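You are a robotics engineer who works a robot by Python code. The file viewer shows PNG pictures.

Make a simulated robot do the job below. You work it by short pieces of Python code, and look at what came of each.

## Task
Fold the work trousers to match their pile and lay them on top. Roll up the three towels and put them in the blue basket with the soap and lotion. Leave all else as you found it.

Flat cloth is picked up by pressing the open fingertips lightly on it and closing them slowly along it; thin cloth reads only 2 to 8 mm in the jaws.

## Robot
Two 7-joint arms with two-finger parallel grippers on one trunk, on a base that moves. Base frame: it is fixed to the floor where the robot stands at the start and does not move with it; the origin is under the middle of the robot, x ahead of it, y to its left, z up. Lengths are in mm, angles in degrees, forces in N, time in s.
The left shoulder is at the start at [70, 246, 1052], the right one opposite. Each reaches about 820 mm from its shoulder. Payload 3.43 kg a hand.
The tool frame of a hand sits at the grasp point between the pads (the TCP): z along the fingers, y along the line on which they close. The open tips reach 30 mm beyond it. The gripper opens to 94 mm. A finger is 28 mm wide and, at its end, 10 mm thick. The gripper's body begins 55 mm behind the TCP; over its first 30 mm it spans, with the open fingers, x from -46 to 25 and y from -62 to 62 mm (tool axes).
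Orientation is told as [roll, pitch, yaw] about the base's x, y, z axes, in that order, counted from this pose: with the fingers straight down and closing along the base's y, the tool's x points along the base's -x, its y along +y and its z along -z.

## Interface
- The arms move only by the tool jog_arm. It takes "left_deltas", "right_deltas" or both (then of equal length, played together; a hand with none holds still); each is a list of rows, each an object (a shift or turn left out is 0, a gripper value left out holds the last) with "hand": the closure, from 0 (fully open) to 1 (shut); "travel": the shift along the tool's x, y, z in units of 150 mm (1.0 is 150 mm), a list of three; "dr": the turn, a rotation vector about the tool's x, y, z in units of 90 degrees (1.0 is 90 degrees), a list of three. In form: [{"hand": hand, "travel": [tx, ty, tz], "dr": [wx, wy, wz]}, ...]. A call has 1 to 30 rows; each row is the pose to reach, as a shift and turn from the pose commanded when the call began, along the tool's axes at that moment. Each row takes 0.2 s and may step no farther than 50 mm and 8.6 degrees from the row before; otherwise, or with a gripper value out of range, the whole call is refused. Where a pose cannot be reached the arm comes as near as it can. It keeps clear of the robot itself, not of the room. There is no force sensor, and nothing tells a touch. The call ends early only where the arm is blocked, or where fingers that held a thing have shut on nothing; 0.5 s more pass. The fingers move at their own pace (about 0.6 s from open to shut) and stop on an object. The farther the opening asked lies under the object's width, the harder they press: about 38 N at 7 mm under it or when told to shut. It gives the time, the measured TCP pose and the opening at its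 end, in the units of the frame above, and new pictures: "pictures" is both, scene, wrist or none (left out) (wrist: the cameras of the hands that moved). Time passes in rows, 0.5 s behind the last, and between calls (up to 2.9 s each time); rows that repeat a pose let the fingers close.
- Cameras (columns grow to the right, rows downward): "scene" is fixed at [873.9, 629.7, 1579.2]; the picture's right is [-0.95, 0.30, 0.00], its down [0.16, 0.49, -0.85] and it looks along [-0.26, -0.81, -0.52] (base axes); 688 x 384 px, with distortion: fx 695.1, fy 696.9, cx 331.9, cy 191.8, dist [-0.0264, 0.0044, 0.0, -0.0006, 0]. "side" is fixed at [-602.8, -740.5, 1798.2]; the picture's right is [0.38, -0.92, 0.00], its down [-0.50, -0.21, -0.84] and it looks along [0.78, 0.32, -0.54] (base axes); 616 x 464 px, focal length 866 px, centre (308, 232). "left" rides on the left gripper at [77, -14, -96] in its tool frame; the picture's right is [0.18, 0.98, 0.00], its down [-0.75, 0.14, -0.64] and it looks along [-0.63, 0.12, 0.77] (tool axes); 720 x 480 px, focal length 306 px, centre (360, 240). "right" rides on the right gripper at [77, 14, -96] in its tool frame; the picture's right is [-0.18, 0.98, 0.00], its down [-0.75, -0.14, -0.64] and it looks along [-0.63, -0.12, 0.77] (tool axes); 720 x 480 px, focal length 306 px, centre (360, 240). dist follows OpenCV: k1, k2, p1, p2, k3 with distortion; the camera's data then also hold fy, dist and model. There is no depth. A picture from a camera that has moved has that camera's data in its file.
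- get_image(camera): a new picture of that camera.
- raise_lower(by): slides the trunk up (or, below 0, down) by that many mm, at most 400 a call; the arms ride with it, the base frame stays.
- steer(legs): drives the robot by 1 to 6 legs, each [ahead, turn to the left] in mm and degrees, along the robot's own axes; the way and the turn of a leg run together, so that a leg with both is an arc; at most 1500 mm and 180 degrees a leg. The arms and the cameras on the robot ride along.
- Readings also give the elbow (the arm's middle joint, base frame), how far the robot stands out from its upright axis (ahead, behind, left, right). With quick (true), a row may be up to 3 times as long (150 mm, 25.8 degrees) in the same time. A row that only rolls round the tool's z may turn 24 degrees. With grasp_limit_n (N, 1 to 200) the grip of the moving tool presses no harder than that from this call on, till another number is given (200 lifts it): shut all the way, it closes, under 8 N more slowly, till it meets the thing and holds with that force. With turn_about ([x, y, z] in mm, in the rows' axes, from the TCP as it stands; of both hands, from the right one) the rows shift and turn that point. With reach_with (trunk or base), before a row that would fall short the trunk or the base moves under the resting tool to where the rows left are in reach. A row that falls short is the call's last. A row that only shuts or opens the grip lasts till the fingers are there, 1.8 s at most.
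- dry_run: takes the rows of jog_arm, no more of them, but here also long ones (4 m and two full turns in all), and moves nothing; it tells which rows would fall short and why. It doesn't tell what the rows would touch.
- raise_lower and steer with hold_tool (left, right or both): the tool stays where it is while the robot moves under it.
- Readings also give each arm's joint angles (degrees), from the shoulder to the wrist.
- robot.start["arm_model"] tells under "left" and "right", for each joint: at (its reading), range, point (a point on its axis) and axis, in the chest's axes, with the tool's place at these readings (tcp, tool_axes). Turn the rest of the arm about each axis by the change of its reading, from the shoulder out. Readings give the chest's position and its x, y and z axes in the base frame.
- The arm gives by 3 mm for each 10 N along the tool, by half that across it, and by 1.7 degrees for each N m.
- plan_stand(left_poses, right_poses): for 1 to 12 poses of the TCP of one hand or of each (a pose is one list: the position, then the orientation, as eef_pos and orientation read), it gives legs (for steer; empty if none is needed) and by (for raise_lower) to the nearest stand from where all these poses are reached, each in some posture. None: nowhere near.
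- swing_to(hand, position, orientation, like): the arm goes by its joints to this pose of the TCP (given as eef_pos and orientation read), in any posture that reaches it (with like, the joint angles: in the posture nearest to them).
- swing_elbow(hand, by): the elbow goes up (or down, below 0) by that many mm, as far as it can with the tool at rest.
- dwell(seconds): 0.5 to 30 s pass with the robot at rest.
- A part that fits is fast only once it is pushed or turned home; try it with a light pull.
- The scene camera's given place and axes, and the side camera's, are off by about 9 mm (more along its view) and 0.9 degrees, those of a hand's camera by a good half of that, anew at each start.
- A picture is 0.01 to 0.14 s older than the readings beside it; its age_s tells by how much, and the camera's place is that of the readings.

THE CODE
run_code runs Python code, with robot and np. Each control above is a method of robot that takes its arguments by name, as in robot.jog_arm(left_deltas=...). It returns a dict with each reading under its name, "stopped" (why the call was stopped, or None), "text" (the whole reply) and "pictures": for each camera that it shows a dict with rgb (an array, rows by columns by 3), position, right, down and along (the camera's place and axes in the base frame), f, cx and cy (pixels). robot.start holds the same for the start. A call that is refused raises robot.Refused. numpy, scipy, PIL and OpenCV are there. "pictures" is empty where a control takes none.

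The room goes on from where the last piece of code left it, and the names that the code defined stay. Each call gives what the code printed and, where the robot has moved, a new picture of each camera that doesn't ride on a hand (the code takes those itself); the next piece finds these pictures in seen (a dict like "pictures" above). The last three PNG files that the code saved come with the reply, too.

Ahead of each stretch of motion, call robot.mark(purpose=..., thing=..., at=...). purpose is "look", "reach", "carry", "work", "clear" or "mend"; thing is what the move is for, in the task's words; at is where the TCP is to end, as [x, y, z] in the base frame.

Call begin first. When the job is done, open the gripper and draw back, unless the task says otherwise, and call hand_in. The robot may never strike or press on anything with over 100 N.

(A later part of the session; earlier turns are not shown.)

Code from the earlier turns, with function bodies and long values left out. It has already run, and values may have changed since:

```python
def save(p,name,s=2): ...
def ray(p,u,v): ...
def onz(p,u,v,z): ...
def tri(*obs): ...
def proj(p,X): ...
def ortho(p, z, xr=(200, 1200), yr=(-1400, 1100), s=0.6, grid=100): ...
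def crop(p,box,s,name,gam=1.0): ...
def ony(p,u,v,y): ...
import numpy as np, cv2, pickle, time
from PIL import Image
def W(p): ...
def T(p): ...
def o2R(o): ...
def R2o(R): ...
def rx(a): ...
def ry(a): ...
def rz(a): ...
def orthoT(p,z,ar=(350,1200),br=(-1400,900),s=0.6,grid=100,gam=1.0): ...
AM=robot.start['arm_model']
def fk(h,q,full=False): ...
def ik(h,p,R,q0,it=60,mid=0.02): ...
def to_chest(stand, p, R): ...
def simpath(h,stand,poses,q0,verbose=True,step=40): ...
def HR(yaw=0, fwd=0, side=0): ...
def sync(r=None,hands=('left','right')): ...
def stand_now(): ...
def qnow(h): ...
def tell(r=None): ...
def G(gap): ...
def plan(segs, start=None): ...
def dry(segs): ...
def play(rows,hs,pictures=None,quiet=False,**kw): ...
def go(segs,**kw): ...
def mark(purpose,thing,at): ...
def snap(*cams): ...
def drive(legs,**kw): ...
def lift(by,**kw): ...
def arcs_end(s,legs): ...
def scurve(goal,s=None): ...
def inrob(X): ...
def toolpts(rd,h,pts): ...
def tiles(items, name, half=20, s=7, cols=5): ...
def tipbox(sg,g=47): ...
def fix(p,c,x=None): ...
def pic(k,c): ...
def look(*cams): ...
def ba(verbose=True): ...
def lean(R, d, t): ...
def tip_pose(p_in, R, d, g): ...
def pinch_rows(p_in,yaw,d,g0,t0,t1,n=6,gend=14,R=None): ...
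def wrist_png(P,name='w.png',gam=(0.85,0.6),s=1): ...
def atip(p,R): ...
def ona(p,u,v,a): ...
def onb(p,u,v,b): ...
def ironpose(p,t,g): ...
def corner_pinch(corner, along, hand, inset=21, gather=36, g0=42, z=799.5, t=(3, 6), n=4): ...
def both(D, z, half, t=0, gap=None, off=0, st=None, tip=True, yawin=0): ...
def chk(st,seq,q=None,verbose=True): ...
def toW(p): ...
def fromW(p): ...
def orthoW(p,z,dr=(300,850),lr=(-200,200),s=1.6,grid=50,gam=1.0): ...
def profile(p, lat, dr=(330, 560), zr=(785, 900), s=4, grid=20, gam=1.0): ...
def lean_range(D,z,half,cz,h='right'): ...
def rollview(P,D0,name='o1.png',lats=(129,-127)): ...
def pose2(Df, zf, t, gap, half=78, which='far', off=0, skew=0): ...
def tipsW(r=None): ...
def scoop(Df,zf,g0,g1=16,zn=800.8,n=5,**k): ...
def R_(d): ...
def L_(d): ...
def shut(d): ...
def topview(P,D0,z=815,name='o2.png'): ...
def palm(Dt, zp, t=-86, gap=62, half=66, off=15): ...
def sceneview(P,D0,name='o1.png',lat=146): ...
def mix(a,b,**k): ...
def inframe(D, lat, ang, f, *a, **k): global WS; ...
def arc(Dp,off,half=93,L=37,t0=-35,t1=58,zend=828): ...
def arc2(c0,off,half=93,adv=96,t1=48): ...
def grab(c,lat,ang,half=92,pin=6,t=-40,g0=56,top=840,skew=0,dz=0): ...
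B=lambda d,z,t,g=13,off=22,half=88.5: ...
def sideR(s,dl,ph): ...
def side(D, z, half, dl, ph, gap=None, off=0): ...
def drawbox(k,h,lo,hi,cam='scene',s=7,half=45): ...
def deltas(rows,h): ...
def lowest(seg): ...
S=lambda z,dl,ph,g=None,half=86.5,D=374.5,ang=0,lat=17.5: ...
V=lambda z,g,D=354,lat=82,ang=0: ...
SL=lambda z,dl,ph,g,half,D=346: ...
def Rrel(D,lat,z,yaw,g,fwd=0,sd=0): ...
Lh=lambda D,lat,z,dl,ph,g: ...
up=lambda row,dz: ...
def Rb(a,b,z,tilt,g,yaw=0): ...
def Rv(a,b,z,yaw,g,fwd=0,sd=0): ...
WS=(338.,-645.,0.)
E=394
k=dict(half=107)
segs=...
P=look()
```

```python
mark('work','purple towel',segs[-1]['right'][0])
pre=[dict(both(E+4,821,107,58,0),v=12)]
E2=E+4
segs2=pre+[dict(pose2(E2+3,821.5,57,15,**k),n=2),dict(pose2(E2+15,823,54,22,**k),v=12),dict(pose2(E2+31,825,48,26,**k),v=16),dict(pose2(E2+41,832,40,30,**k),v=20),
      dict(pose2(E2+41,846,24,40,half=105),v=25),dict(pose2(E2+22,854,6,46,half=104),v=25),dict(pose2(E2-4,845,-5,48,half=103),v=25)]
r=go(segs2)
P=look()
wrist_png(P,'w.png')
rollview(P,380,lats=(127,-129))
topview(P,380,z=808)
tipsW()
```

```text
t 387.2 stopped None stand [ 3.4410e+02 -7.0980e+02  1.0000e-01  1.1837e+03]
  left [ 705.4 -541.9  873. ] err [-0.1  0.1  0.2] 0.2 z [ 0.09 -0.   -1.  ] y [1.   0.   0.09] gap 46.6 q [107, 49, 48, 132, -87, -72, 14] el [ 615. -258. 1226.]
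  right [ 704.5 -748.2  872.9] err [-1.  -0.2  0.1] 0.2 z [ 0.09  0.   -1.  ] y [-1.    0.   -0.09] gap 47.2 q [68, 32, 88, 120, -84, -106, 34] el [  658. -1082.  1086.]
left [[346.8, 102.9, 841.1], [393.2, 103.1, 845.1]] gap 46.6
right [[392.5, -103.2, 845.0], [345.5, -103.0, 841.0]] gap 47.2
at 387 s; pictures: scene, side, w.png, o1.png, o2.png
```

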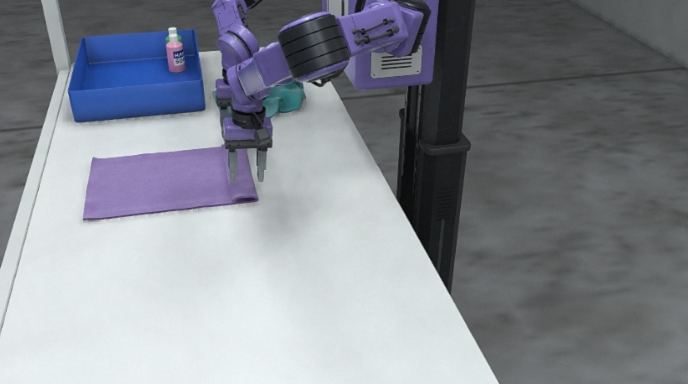

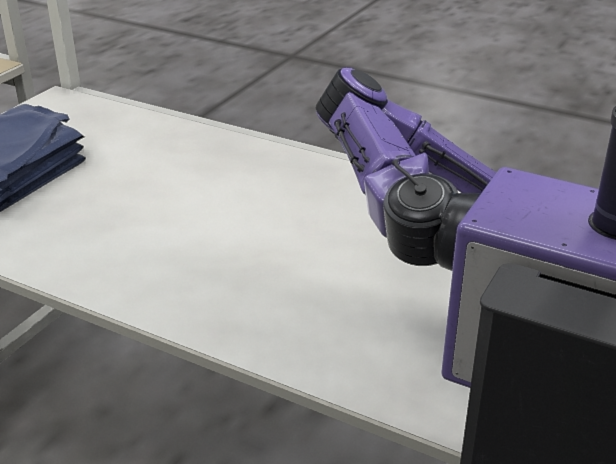

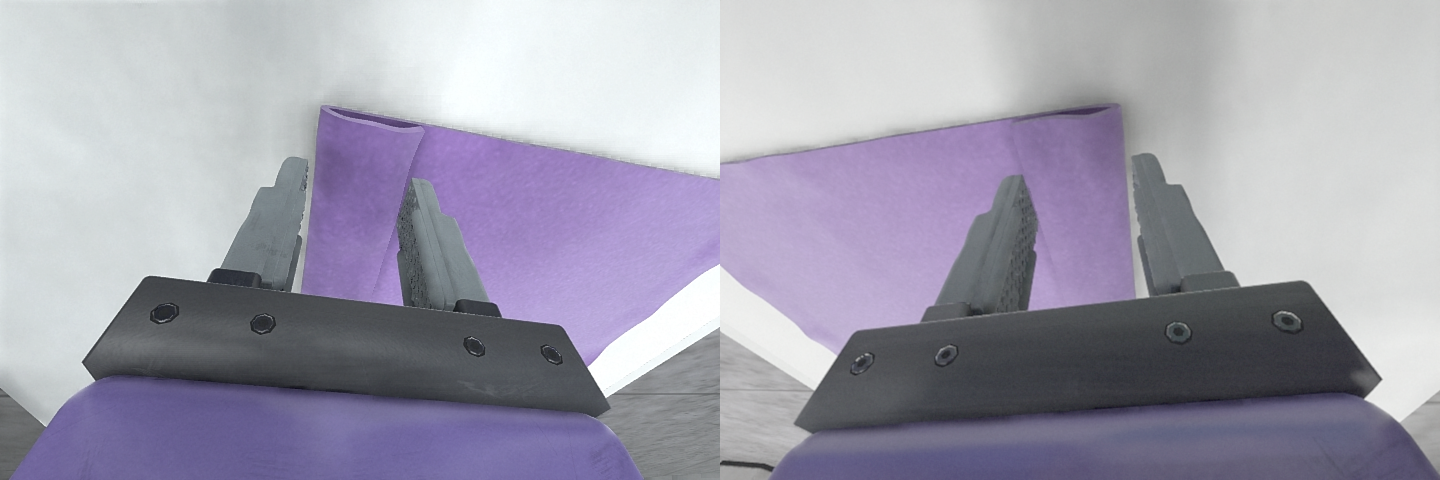

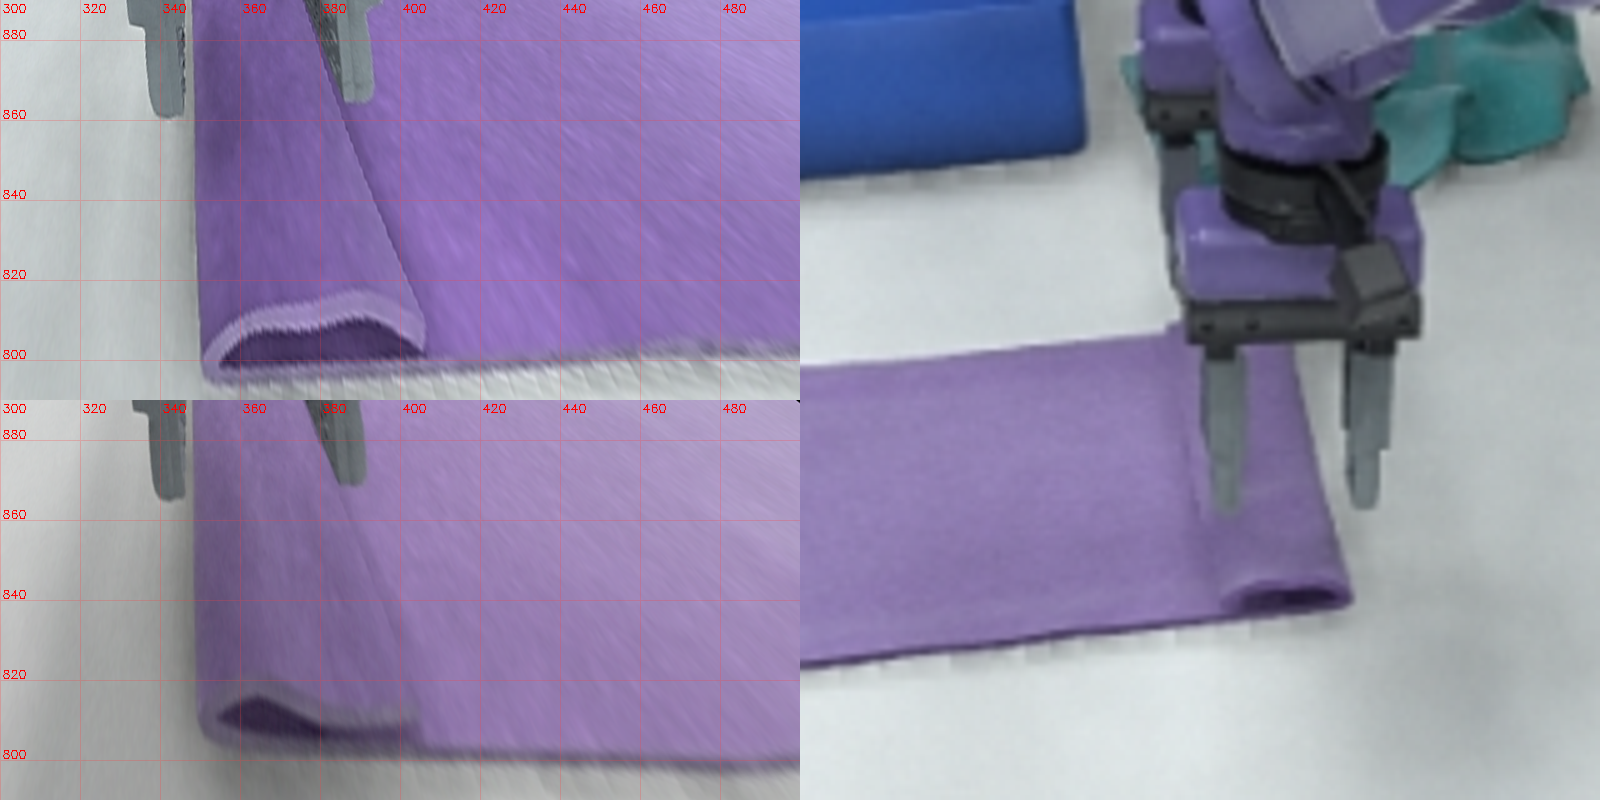

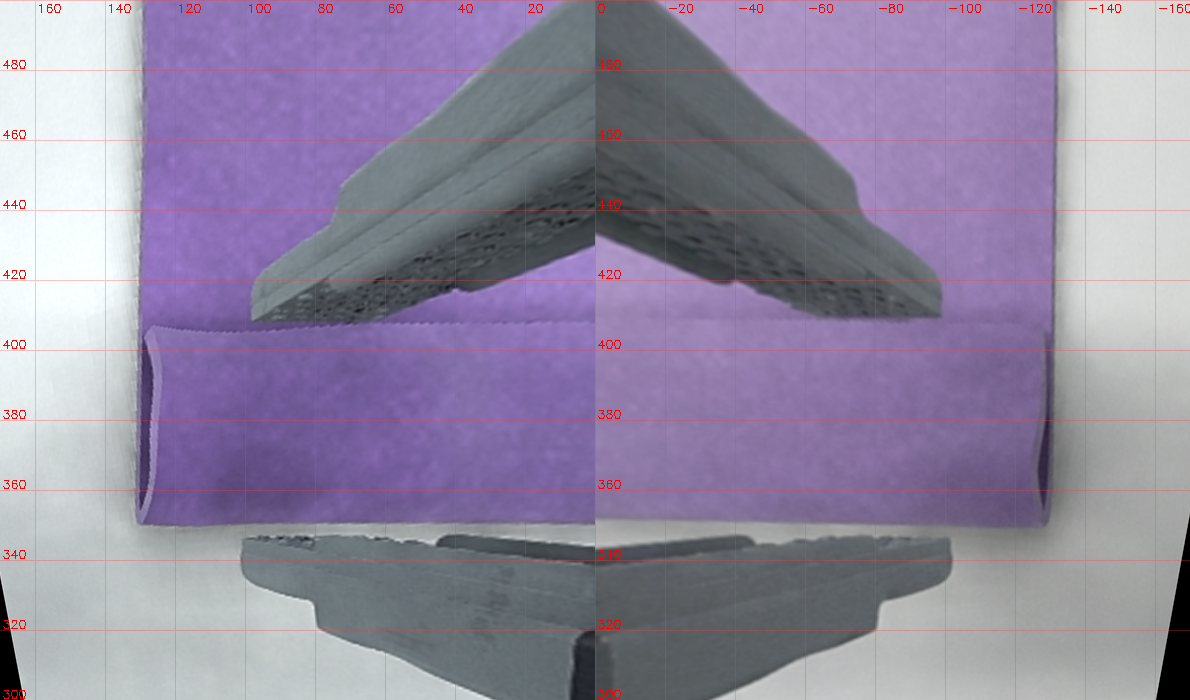

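```python
Df=390;k=dict(half=103,off=0)
sc=scoop(Df,805.8,50,g1=16,n=3,**k)
segs=[dict(up2,v=25) for up2 in [{h:up(sc[0][h],14) for h in('left','right')}]]+[dict(sc[0],v=7)]+sc[1:]+[shut(pose2(Df,806,-4,13,**k))]
mark('reach','purple towel',segs[-1]['right'][0])
r=go(segs)
P=look()
wrist_png(P,'w.png')
rollview(P,390,lats=(128,-128))
tipsW()
```

```text
t 389.8 stopped None stand [ 3.4260e+02 -7.1000e+02  1.0000e-01  1.1828e+03]
  left [ 718.2 -541.8  837.2] err [-1.3  0.2  1.7] 0.4 z [ 0.07 -0.   -1.  ] y [1.   0.   0.07] gap 9.9 q [102, 46, 48, 126, -90, -68, 11] el [ 629. -269. 1208.]
  right [ 717.8 -748.2  838.8] err [-1.6 -0.2  3.3] 0.4 z [ 0.07  0.   -1.  ] y [-1.   -0.   -0.07] gap 6.7 q [65, 31, 87, 115, -89, -102, 28] el [  652. -1078.  1069.]
left [[377.5, 103.1, 806.9], [387.4, 103.1, 807.7]] gap 9.9
right [[385.4, -103.1, 809.1], [378.7, -103.1, 808.6]] gap 6.7
at 390 s; pictures: scene, side, w.png, o1.png
```

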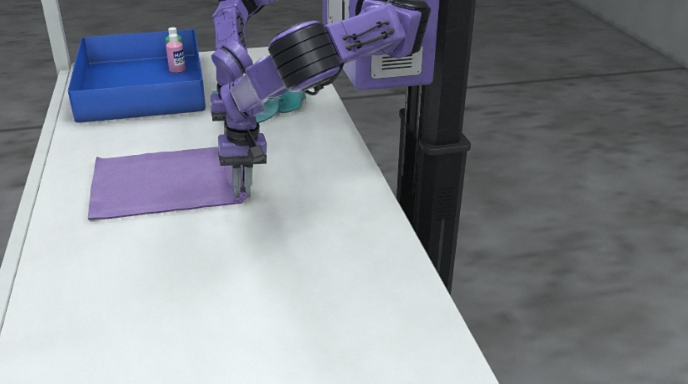

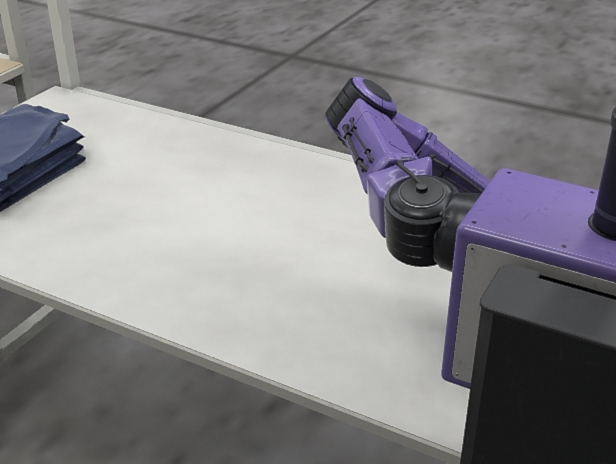

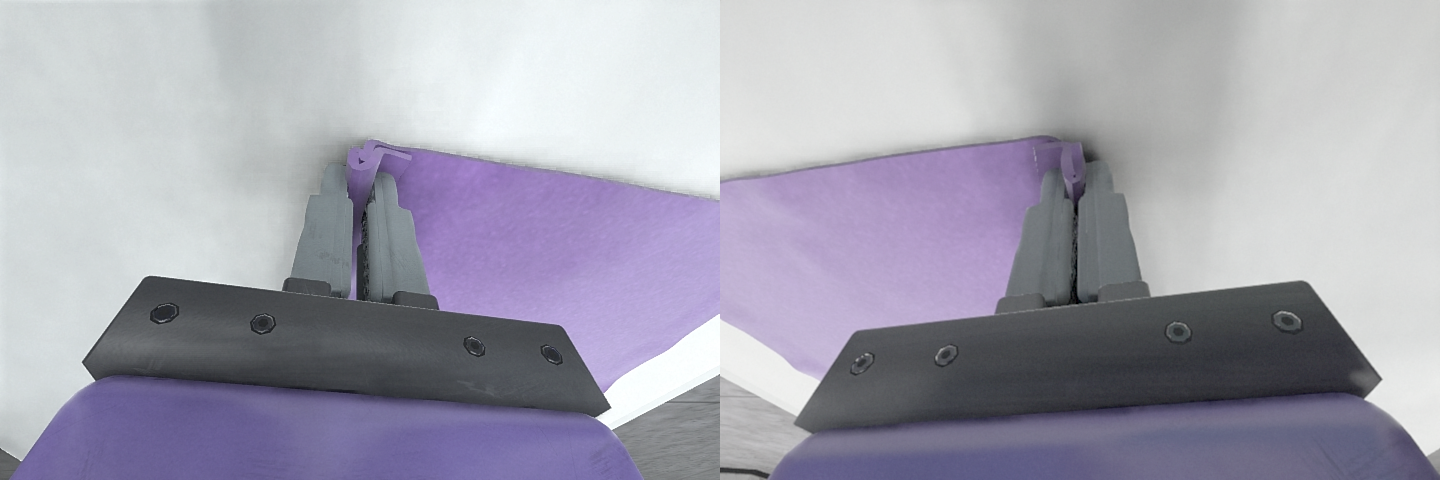

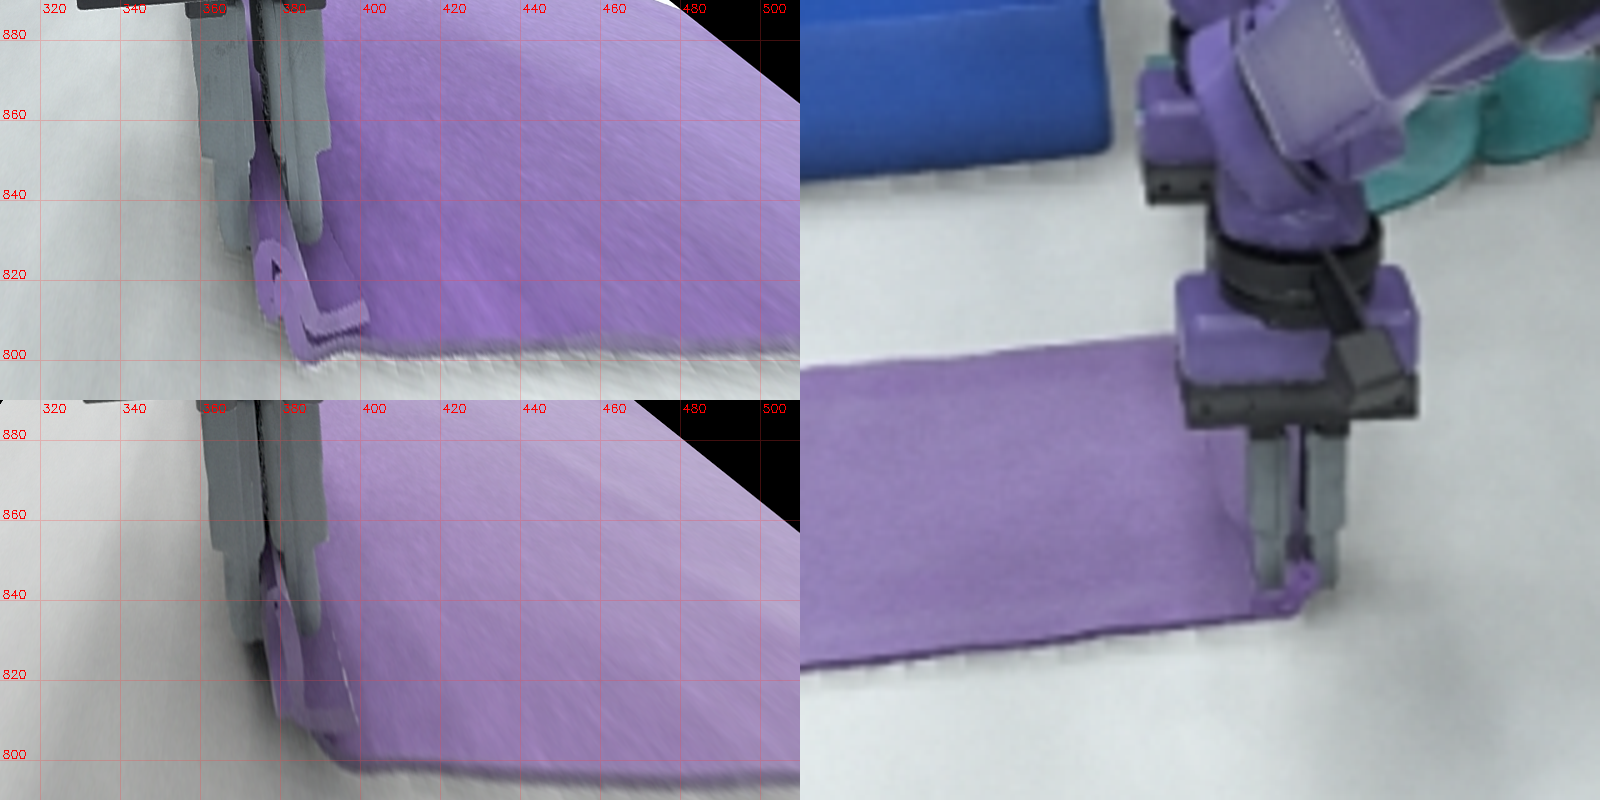

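```python
segs=[dict(both(380,820,103,4,0),v=15),dict(both(380,828,103,30,0),v=20),dict(both(386,826,103,62,0),v=20),dict(both(418,824,103,60,0),v=12)]
mark('work','purple towel',segs[-1]['right'][0])
r=go(segs)
P=look()
wrist_png(P,'w.png')
rollview(P,410,lats=(128,-128))
tipsW()
```

```text
t 393.1 stopped None stand [ 3.4390e+02 -7.0970e+02  1.0000e-01  1.1834e+03]
  left [ 781.7 -542.   839.6] err [-0.2  0.   0.6] 0.3 z [-0.87 -0.   -0.5 ] y [ 0.5  -0.01 -0.87] gap 8.6 q [83, 12, 47, 49, 16, -136, -14] el [ 696. -426. 1127.]
  right [ 781.6 -748.3  839.2] err [-0.4 -0.3  0.2] 0.2 z [-0.87  0.   -0.5 ] y [-0.5   0.    0.87] gap 5.0 q [69, -7, 73, 24, 15, -158, 13] el [ 675. -891. 1073.]
left [[415.6, 103.0, 828.3], [419.9, 103.0, 820.9]] gap 8.6
right [[418.9, -103.2, 822.0], [416.4, -103.2, 826.4]] gap 5.0
at 393 s; pictures: scene, side, w.png, o1.png
```

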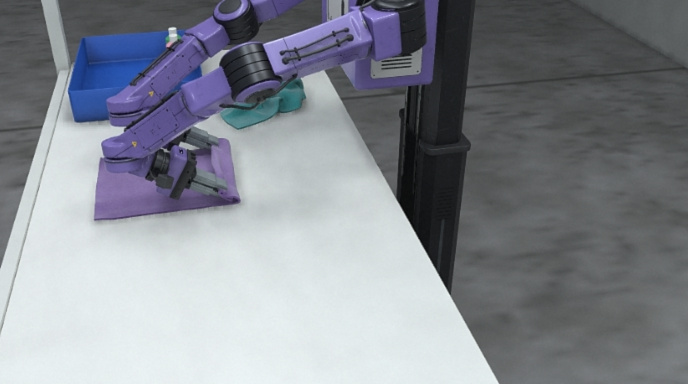

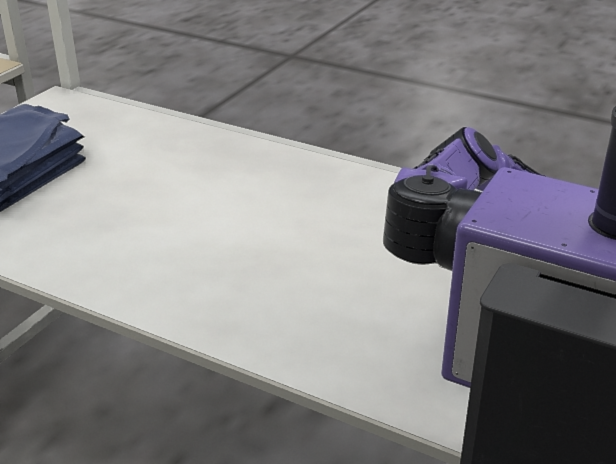

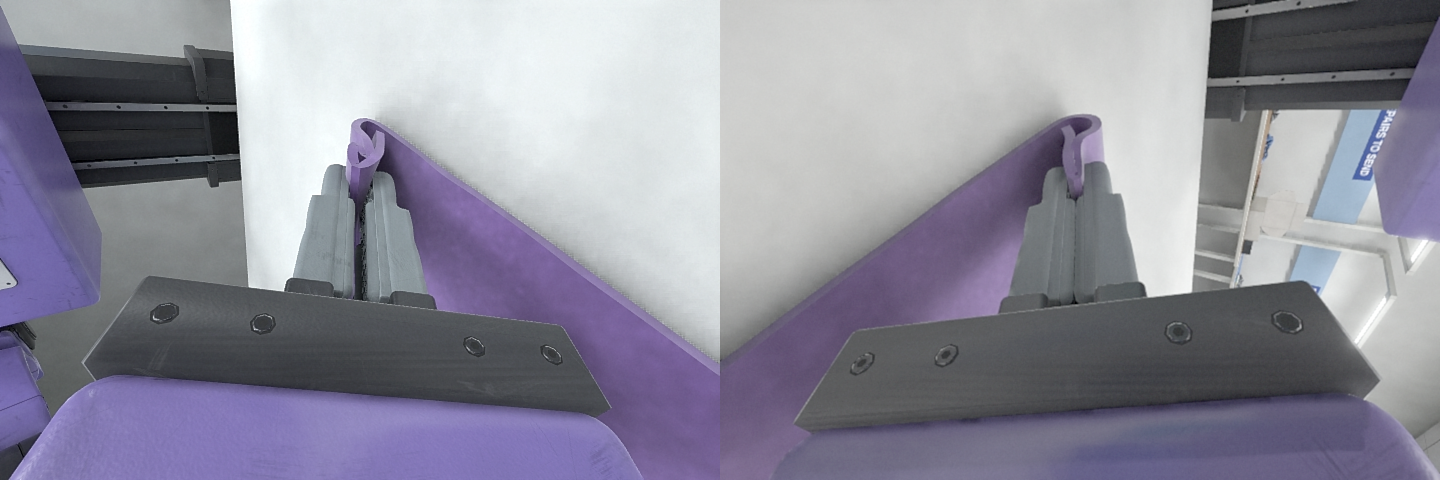

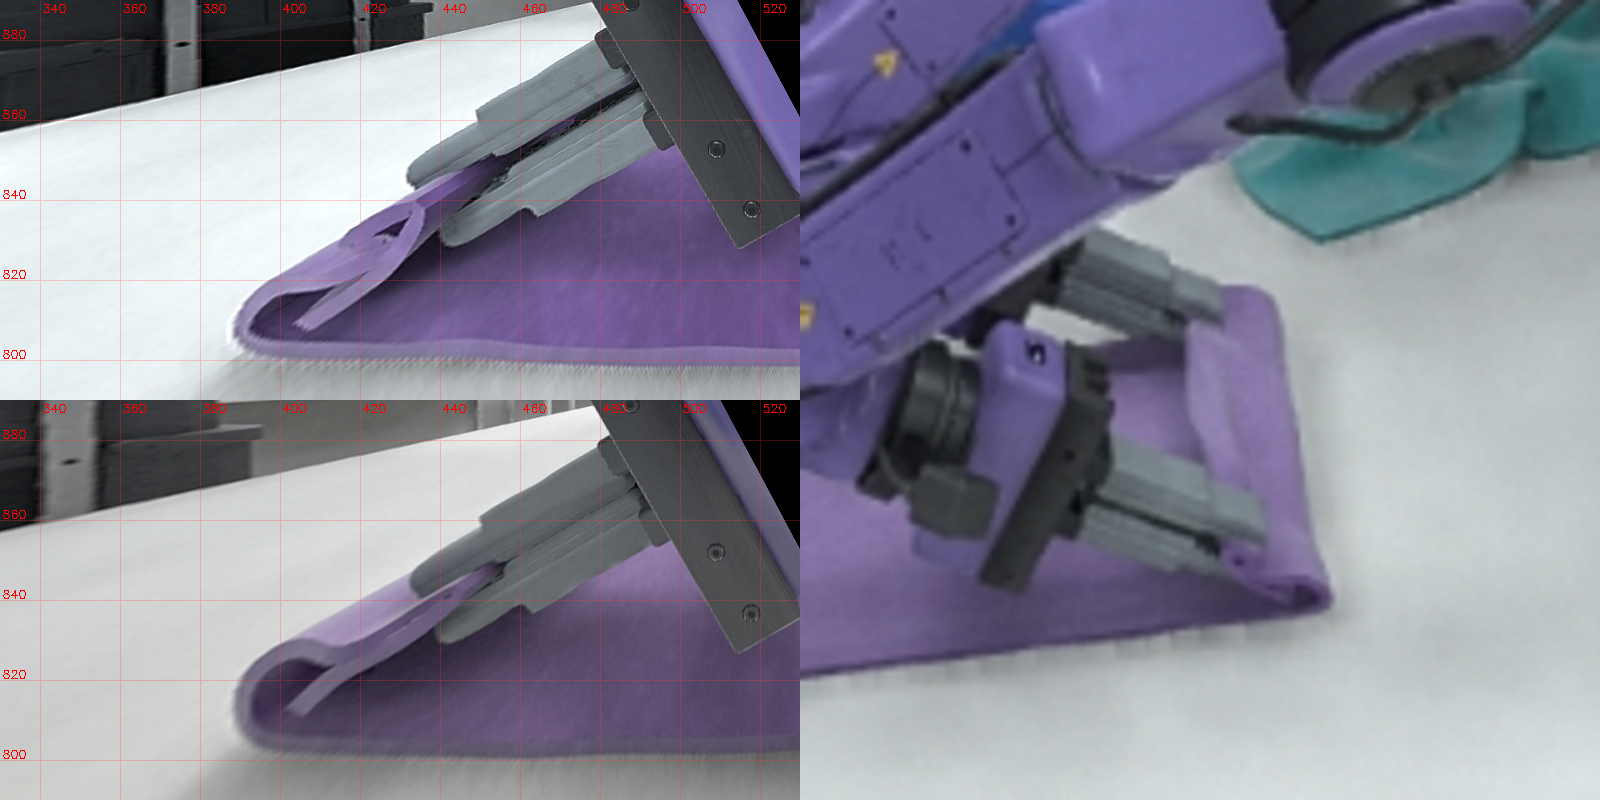

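```python
for h in('left','right'):
    P_,Rt,ax,pt=fk(h,qnow(h),True);print(h,'wrist dist',[round(float(np.linalg.norm(P_-x)),1) for x in pt],AM[h]['range'])
def segdist(a,b,c,d,n=25):
    A=a+(b-a)*np.linspace(0,1,n)[:,None];C=c+(d-c)*np.linspace(0,1,60)[:,None]
    return np.linalg.norm(A[:,None]-C[None],axis=2).min()
RIM=[np.array(x,float) for x in[(768,-1408,889),(768,-996,889),(1104,-996,889)]]
def armcheck(segs,h='right',q0=None,stand=None):
    stand=stand or stand_now();q=qnow(h) if q0 is None else q0
    for s in segs:
        ok,q=simpath(h,stand,[(s[h][0],s[h][1])],q,verbose=False)
        P_,Rt,ax,pt=fk(h,q,True);f_=lambda x:rz(stand[2])@x+[stand[0],stand[1],stand[3]]
        e,w_,t=f_(pt[3]),f_(pt[5]),f_(P_)
        d=min(segdist(x,y,RIM[i],RIM[i+1]) for x,y in((e,w_),(w_,t)) for i in(0,1))
        print(ok,q.round(0),'el',e.round(0),'wr',w_.round(0),'rim',round(d))
Dc=416
tw=[side(Dc,872,90,62,180,74),side(Dc,848,87,40,180,74),side(Dc,819.5,85,35,176,70),side(Dc,836,85,28,180,30),side(Dc,862,85,19,180,27),side(Dc,892,85,9,180,22),side(Dc,918,85,4,180,14)]+[side(Dc,918,85,4,p,14) for p in(225,270,315,360,405,450,480)]+[side(Dc,878,85,12,480,14),side(Dc,833,85,23,480,14),side(Dc,836,156,23,480,42)]
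armcheck([pose2(440,840,30,40,half=103),pose2(440,860,0,50,half=100)]+tw)
```

```text
left wrist dist [503.7, 509.7, 447.9, 321.1, 250.4, 190.0, 135.0] [[-66.0, 170.0], [-23.0, 147.0], [-147.0, 147.0], [2.0, 144.0], [-164.0, 164.0], [-164.0, 164.0], [-172.0, 172.0]]
right wrist dist [522.1, 544.5, 467.9, 293.4, 221.7, 190.0, 135.0] [[-66.0, 170.0], [-23.0, 147.0], [-147.0, 147.0], [2.0, 144.0], [-164.0, 164.0], [-164.0, 164.0], [-172.0, 172.0]]
True [  84.   18.   75.   78.  -33. -106.    1.] el [  696. -1015.  1144.] wr [ 871. -748. 1041.] rim 231
True [ 94.  26.  69. 109. -69. -84.  18.] el [  688. -1055.  1190.] wr [ 753. -745. 1080.] rim 251
True [ 83.  45.  77. 117. -77. -58.  -5.] el [  636. -1141.  1151.] wr [ 754. -838. 1066.] rim 219
True [ 66.  54.  83. 113. -65. -37. -43.] el [  592. -1172.  1103.] wr [ 754. -900.  989.] rim 135
True [ 57.  53.  87. 108. -56. -34. -63.] el [  582. -1168.  1075.] wr [ 754. -910.  946.] rim 97
True [ 52.  54.  92. 107. -43. -35. -72.] el [  568. -1173.  1067.] wr [ 754. -924.  939.] rim 85
True [ 46.  55.  99. 107. -29. -39. -85.] el [  553. -1177.  1056.] wr [ 754. -938.  934.] rim 73
True [ 40.  55. 105. 106. -14. -44. -96.] el [  541. -1178.  1045.] wr [ 754. -947.  926.] rim 62
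True [ 39.  56. 107. 107.  -8. -47. -99.] el [  537. -1180.  1045.] wr [ 754. -949.  933.] rim 66
True [ 53.  57.  91. 107.   6. -45. -65.] el [  559. -1183.  1074.] wr [ 754. -949.  933.] rim 66
True [ 64.  57.  78. 107.  17. -45. -29.] el [  576. -1182.  1097.] wr [ 754. -949.  933.] rim 66
True [ 73.  55.  67. 107.  27. -46.   9.] el [  590. -1178.  1117.] wr [ 754. -949.  933.] rim 66
True [ 81.  53.  58. 107.  37. -48.  48.] el [  604. -1171.  1137.] wr [ 754. -949.  933.] rim 66
True [ 88.  50.  49. 107.  46. -50.  88.] el [  618. -1161.  1155.] wr [ 754. -949.  933.] rim 66
True [ 94.  45.  40. 107.  57. -54. 128.] el [  634. -1146.  1177.] wr [ 754. -949.  933.] rim 66
True [ 99.  40.  33. 107.  67. -59. 154.] el [  647. -1129.  1196.] wr [ 754. -949.  933.] rim 66
True [100.  36.  30. 105.  67. -53. 151.] el [  659. -1112.  1199.] wr [ 754. -945.  924.] rim 63
True [101.  29.  26. 104.  70. -45. 146.] el [  674. -1084.  1208.] wr [ 754. -932.  919.] rim 72
True [107.  33.  16. 104.  67. -55. 151.] el [  659. -1107.  1227.] wr [  754. -1003.   922.] rim 31
at 393 s; pictures: none, as the robot has not moved
```

```python
E2=419;k=dict(half=103)
segs=[dict(pose2(E2+3,822,57,17,**k),n=2),dict(pose2(E2+15,823.5,54,25,**k),v=12),dict(pose2(E2+31,825,48,29,**k),v=16),dict(pose2(E2+43,832,40,33,**k),v=20),
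      dict(pose2(E2+45,848,24,44,**k),v=25),dict(pose2(E2+38,866,8,56,half=100),v=25),dict(side(418,868,90,62,178,72),v=25),dict(side(416,856,88,44,176,72),v=25)]
r=dry(segs)
assert 'every row' in r['text']
mark('work','purple towel',segs[-1]['right'][0])
r=go(segs)
P=look()
wrist_png(P,'w.png')
rollview(P,410,lats=(128,-128))
topview(P,410,z=815)
tipsW()
```

```text
every row is in reach
t 396.9 stopped None stand [ 3.4380e+02 -7.0980e+02  1.0000e-01  1.1837e+03]
  left [ 753.7 -534.4  876.8] err [-0.3  1.  -0. ] 0.3 z [-0.   -0.72 -0.69] y [ 1.   -0.05  0.05] gap 71.8 q [88, 71, 62, 115, -41, -44, -70] el [ 533. -199. 1165.]
  right [ 753.2 -754.6  876.9] err [-0.8 -0.   0.1] 0.2 z [-0.    0.72 -0.7 ] y [-1.   -0.05 -0.05] gap 72.5 q [64, 54, 89, 115, -72, -44, -35] el [  590. -1171.  1096.]
left [[379.8, 90.7, 854.3], [451.5, 87.1, 857.8]] gap 71.8
right [[451.4, -86.4, 857.8], [379.0, -89.8, 854.2]] gap 72.5
at 397 s; pictures: scene, side, w.png, o1.png, o2.png
```

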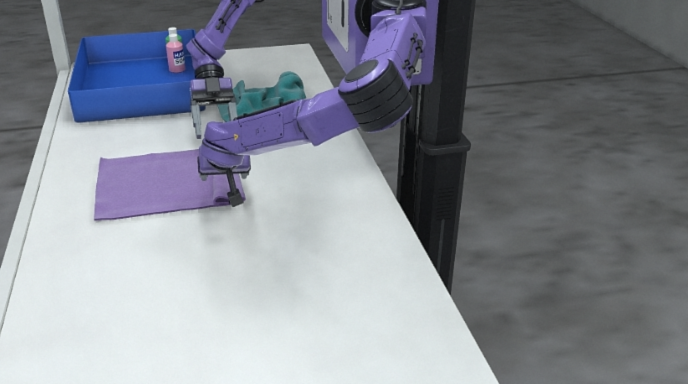

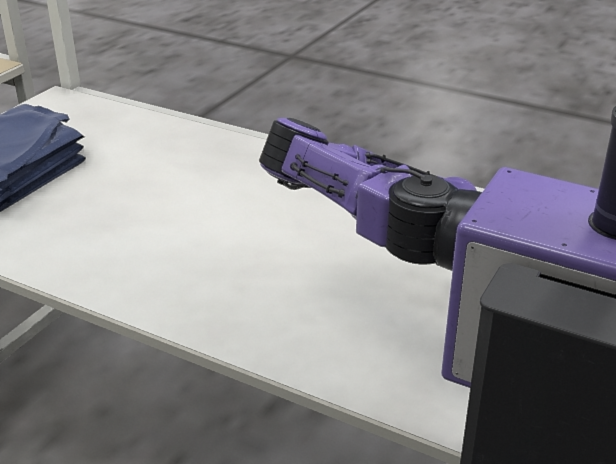

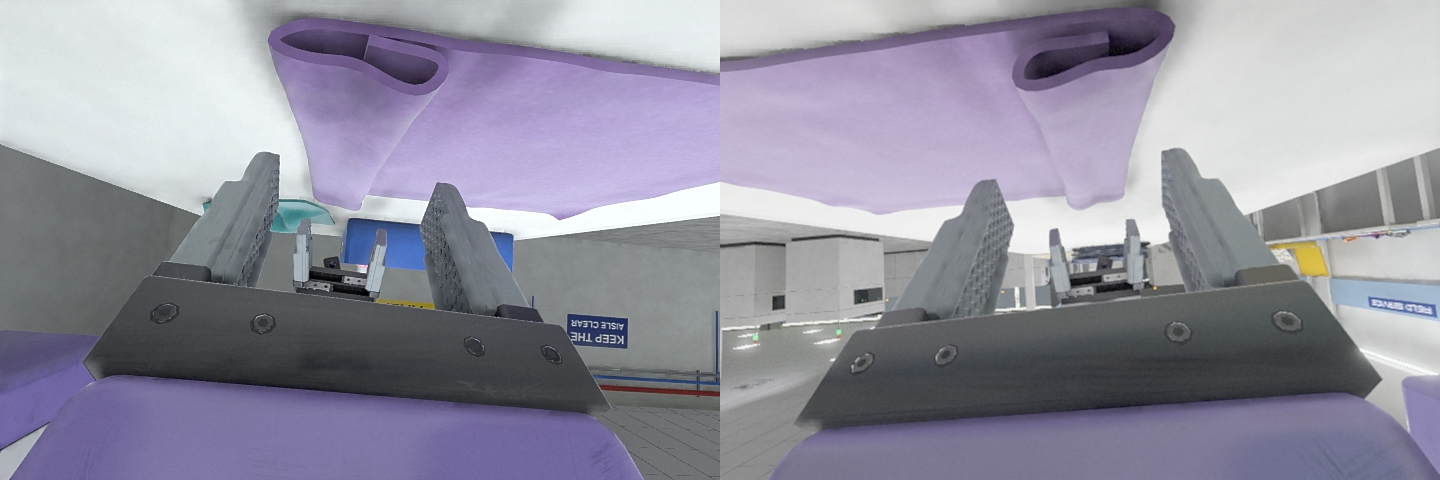

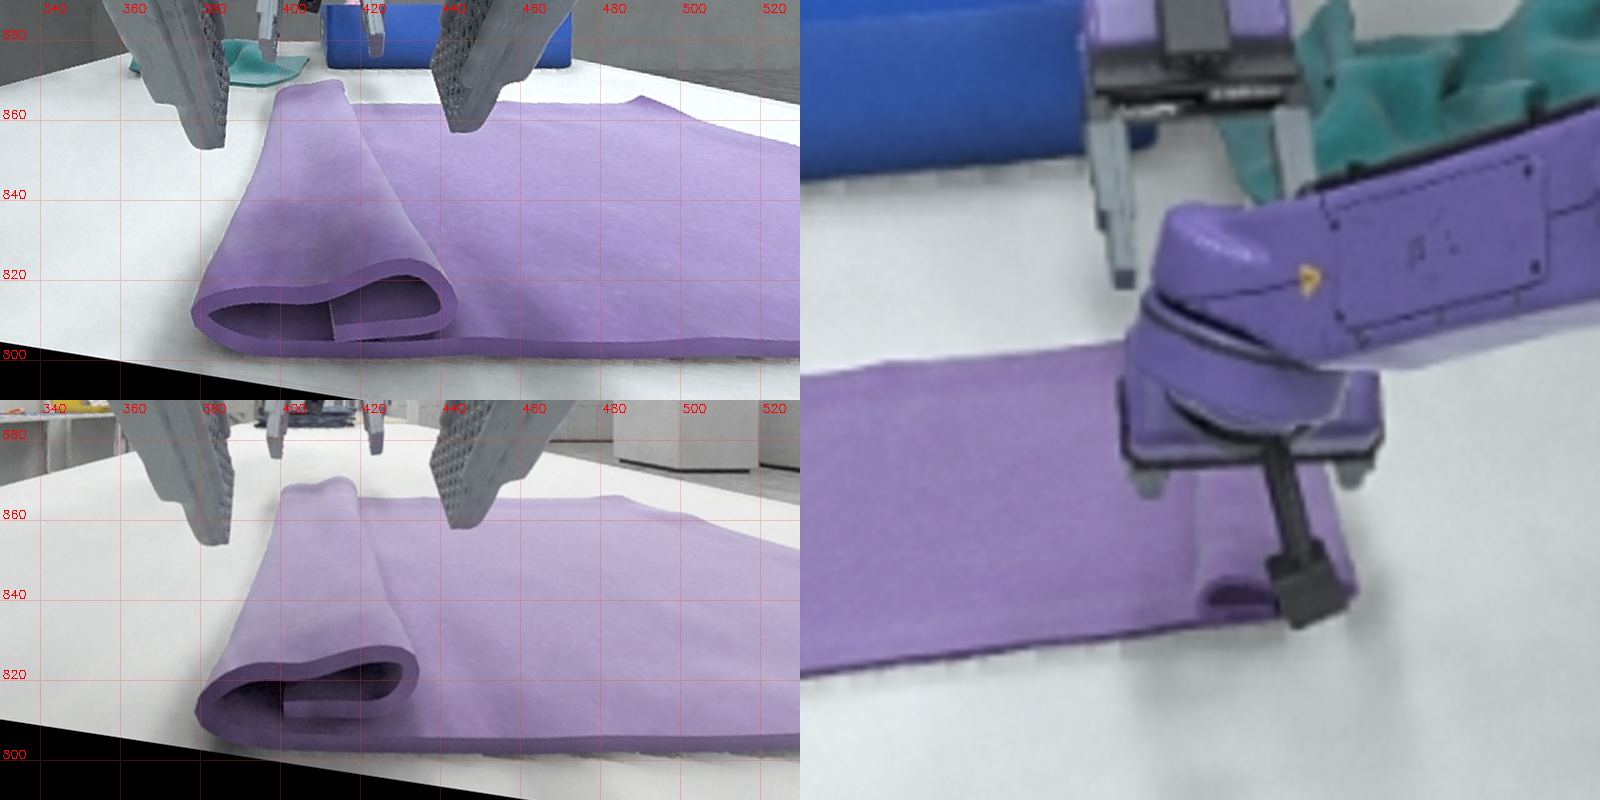

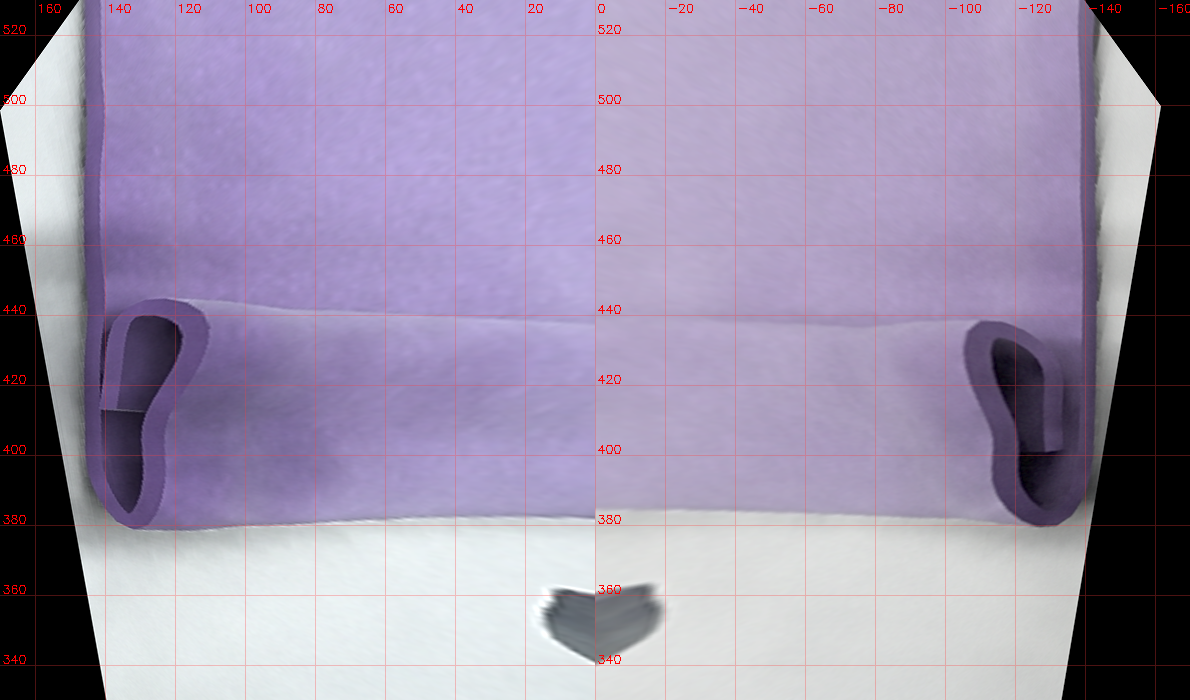

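```python
def sidepin(Df,zf,dl,ph,gap,half=85,off=0,skew=0):
    # side grip placed by the far finger's lower inner corner
    Q=rz(WS[2]);o=np.array([WS[0],WS[1],0]);out={}
    for h,s in(('left',1),('right',-1)):
        R=sideR(s,dl,ph);fs=np.sign(R[0,1])
        c=R@np.array([14,fs*gap/2,30.]);mid=R@np.array([0,0,30.])
        p=np.array([Df+s*skew-c[0],off+s*half-mid[1],zf-c[2]])
        out[h]=(o+Q@p,Q@R,gap)
    return out
def corners(seg):
    for h in('left','right'):
        p,R,g=seg[h];print(h,[toW(p+R@np.array([14,s*g/2,30.])).round(1).tolist() for s in(-1,1)],end=' ')
    print(lowest(seg))
k=dict(half=86,skew=2.5)
gs=[dict(sidepin(429,826,37,168,60,**k),v=14),dict(sidepin(429,811.5,35,168,60,**k),v=8),sidepin(429,811.5,35,167,48,**k),sidepin(429,811.5,35,166,37,**k),sidepin(429,811.5,35,166,27,**k),sidepin(429,812,35,168,17,**k)]
for s in gs: corners(s)
last=shut(sidepin(429,812.5,35,170,13,**k))
r=dry(gs+[last])
```

```text
left [[372.8, 98.0, 816.0], [431.5, 90.5, 826.0]] right [[426.5, -90.5, 826.0], [367.8, -98.0, 816.0]] {'left': [814.4, 855.3, 828.8], 'right': [814.4, 855.3, 828.8]}
left [[372.8, 97.4, 801.3], [431.5, 90.3, 811.5]] right [[426.5, -90.3, 811.5], [367.8, -97.4, 801.3]] {'left': [799.6, 837.8, 808.9], 'right': [799.6, 837.8, 808.9]}
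left [[384.7, 96.9, 802.7], [431.5, 90.7, 811.5]] right [[426.5, -90.7, 811.5], [379.7, -96.9, 802.7]] {'left': [800.8, 837.8, 809.6], 'right': [800.8, 837.8, 809.6]}
left [[395.6, 96.4, 804.2], [431.5, 91.2, 811.5]] right [[426.5, -91.2, 811.5], [390.6, -96.4, 804.2]] {'left': [802.2, 837.9, 810.3], 'right': [802.2, 837.9, 810.3]}
left [[405.3, 95.7, 806.1], [431.5, 91.9, 811.5]] right [[426.5, -91.9, 811.5], [400.3, -95.7, 806.1]] {'left': [804.2, 838.9, 811.3], 'right': [804.2, 838.9, 811.3]}
left [[414.9, 94.9, 809.1], [431.5, 92.8, 812.0]] right [[426.5, -92.8, 812.0], [409.9, -94.9, 809.1]] {'left': [807.4, 842.0, 813.0], 'right': [807.4, 842.0, 813.0]}
every row is in reach
at 397 s; pictures: scene, side
```

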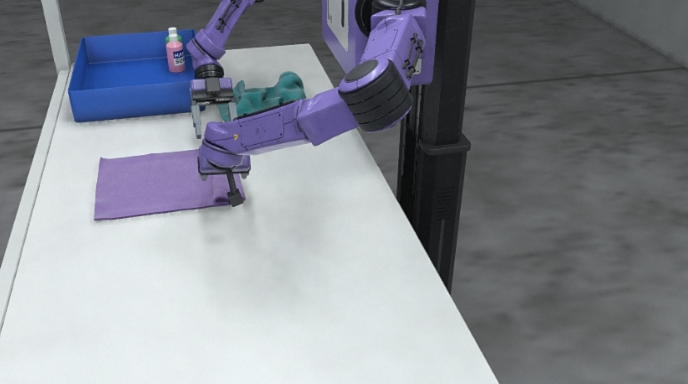

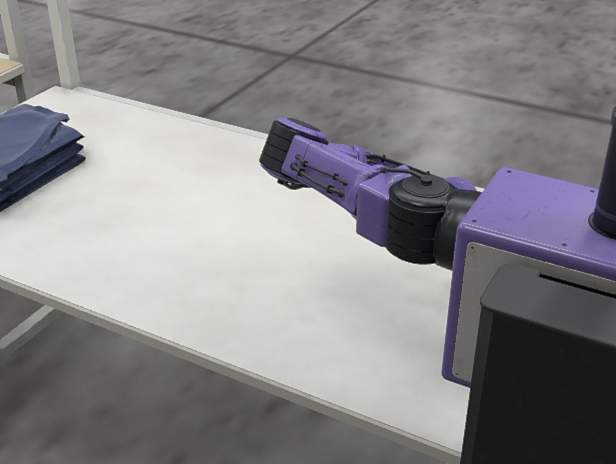

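```python
gs=[dict(sidepin(429,826,38,168,60,**k),v=14),dict(sidepin(429,811.5,37,168,60,**k),v=8),sidepin(429,811.5,37,167,48,**k),sidepin(429,811.5,37,166,37,**k),sidepin(429,811.5,37,166,27,**k),sidepin(429,812,36,168,17,**k)]
last=shut(sidepin(429,812.5,36,170,13,**k))
mark('reach','purple towel',last['right'][0])
r=go(gs+[last],grasp_limit_n=10)
P=look()
wrist_png(P,'w.png')
rollview(P,410,lats=(128,-128))
tipsW()
```

```text
t 399.5 stopped None stand [ 3.4370e+02 -7.0990e+02  1.0000e-01  1.1837e+03]
  left [ 760.3 -534.3  840.4] err [-0.4  0.5  0. ] 0.2 z [ 0.   -0.81 -0.59] y [ 0.98 -0.1   0.14] gap 35.8 q [76, 68, 67, 106, -25, -43, -97] el [ 542. -207. 1139.]
  right [ 754.5 -755.6  840.4] err [-1.2 -0.3  0. ] 0.2 z [ 0.    0.81 -0.59] y [-0.99 -0.1  -0.14] gap 36.6 q [54, 53, 92, 108, -61, -37, -63] el [  575. -1168.  1067.]
left [[404.8, 88.3, 820.2], [440.0, 84.7, 825.3]] gap 35.8
right [[434.6, -84.5, 825.3], [398.5, -88.1, 820.2]] gap 36.6
at 400 s; pictures: scene, side, w.png, o1.png
```

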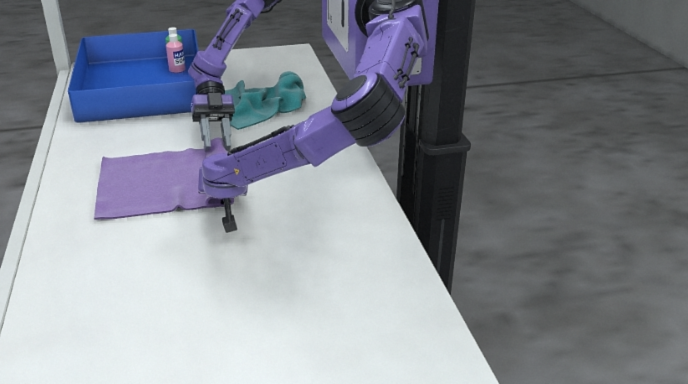

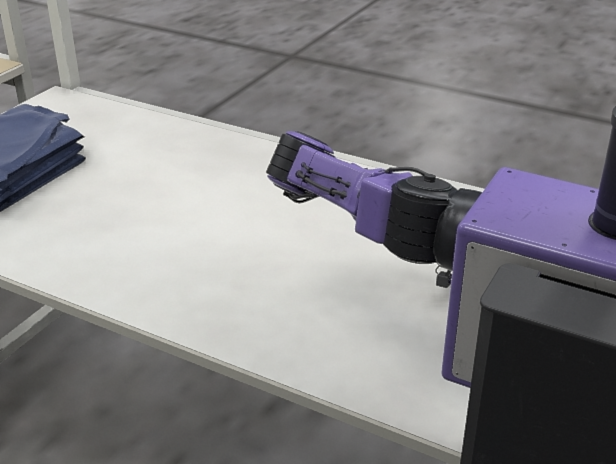

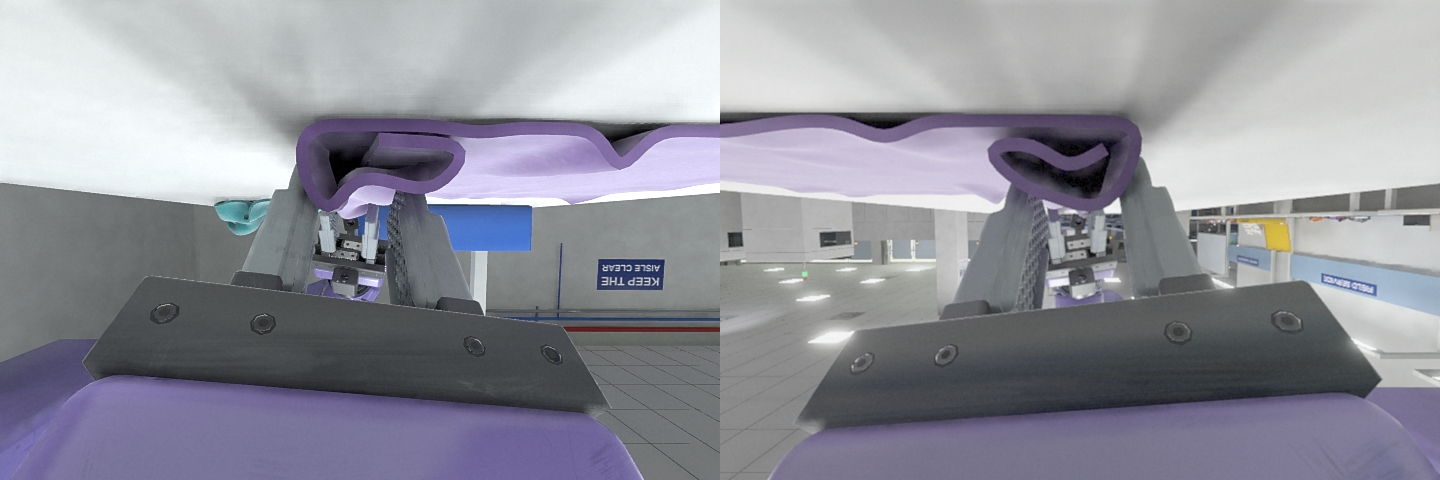

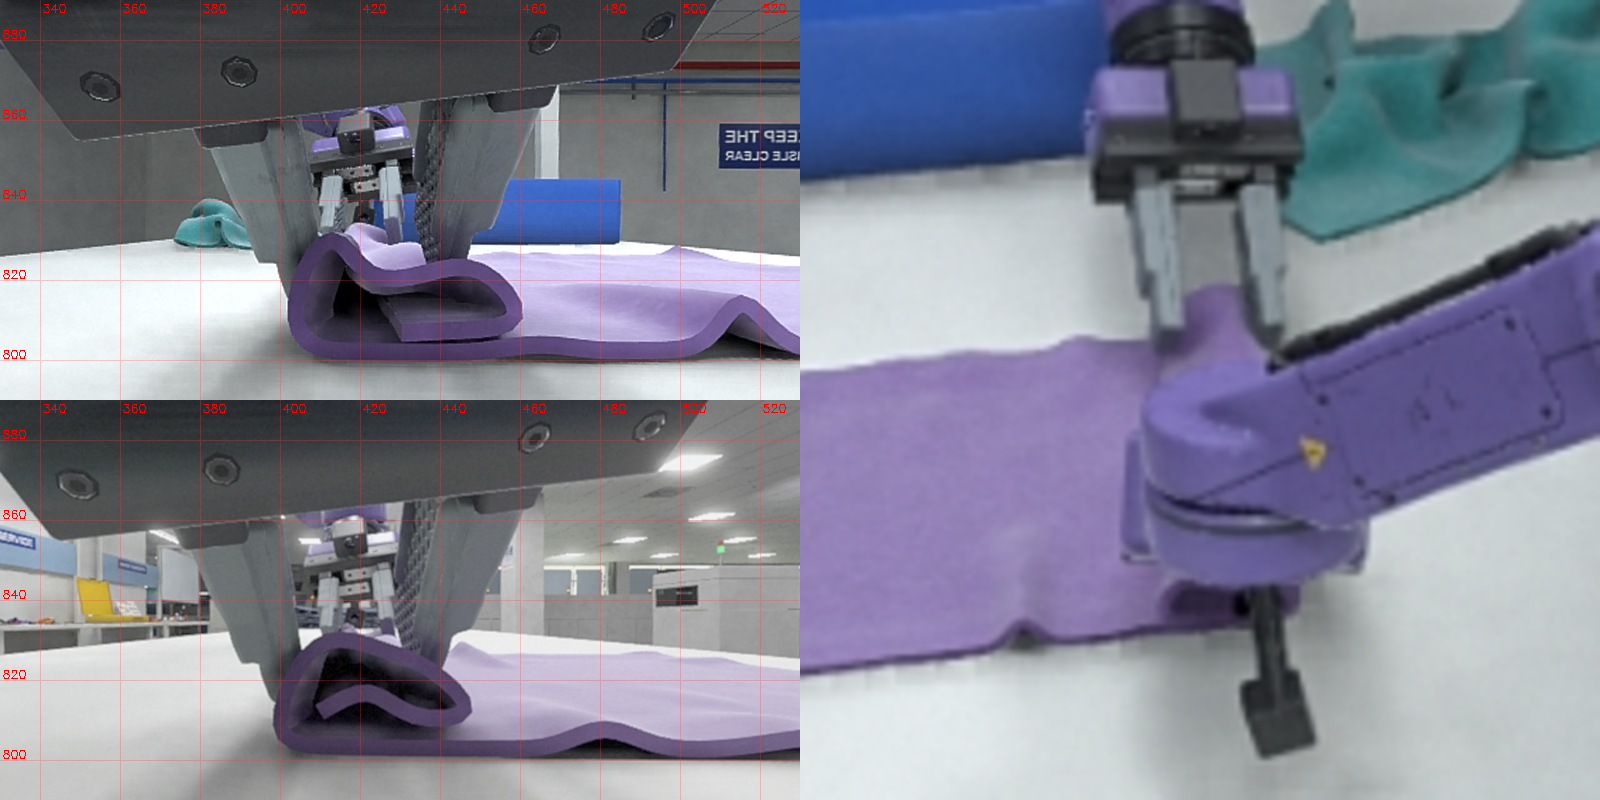

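```python
r=robot.get_image(camera='left');print(r['text'][:900])
P=look()
rollview(P,410,lats=(128,-128))
wrist_png(P,'w.png')
```

```text
taken
at 400 s; pictures: o1.png, w.png
```

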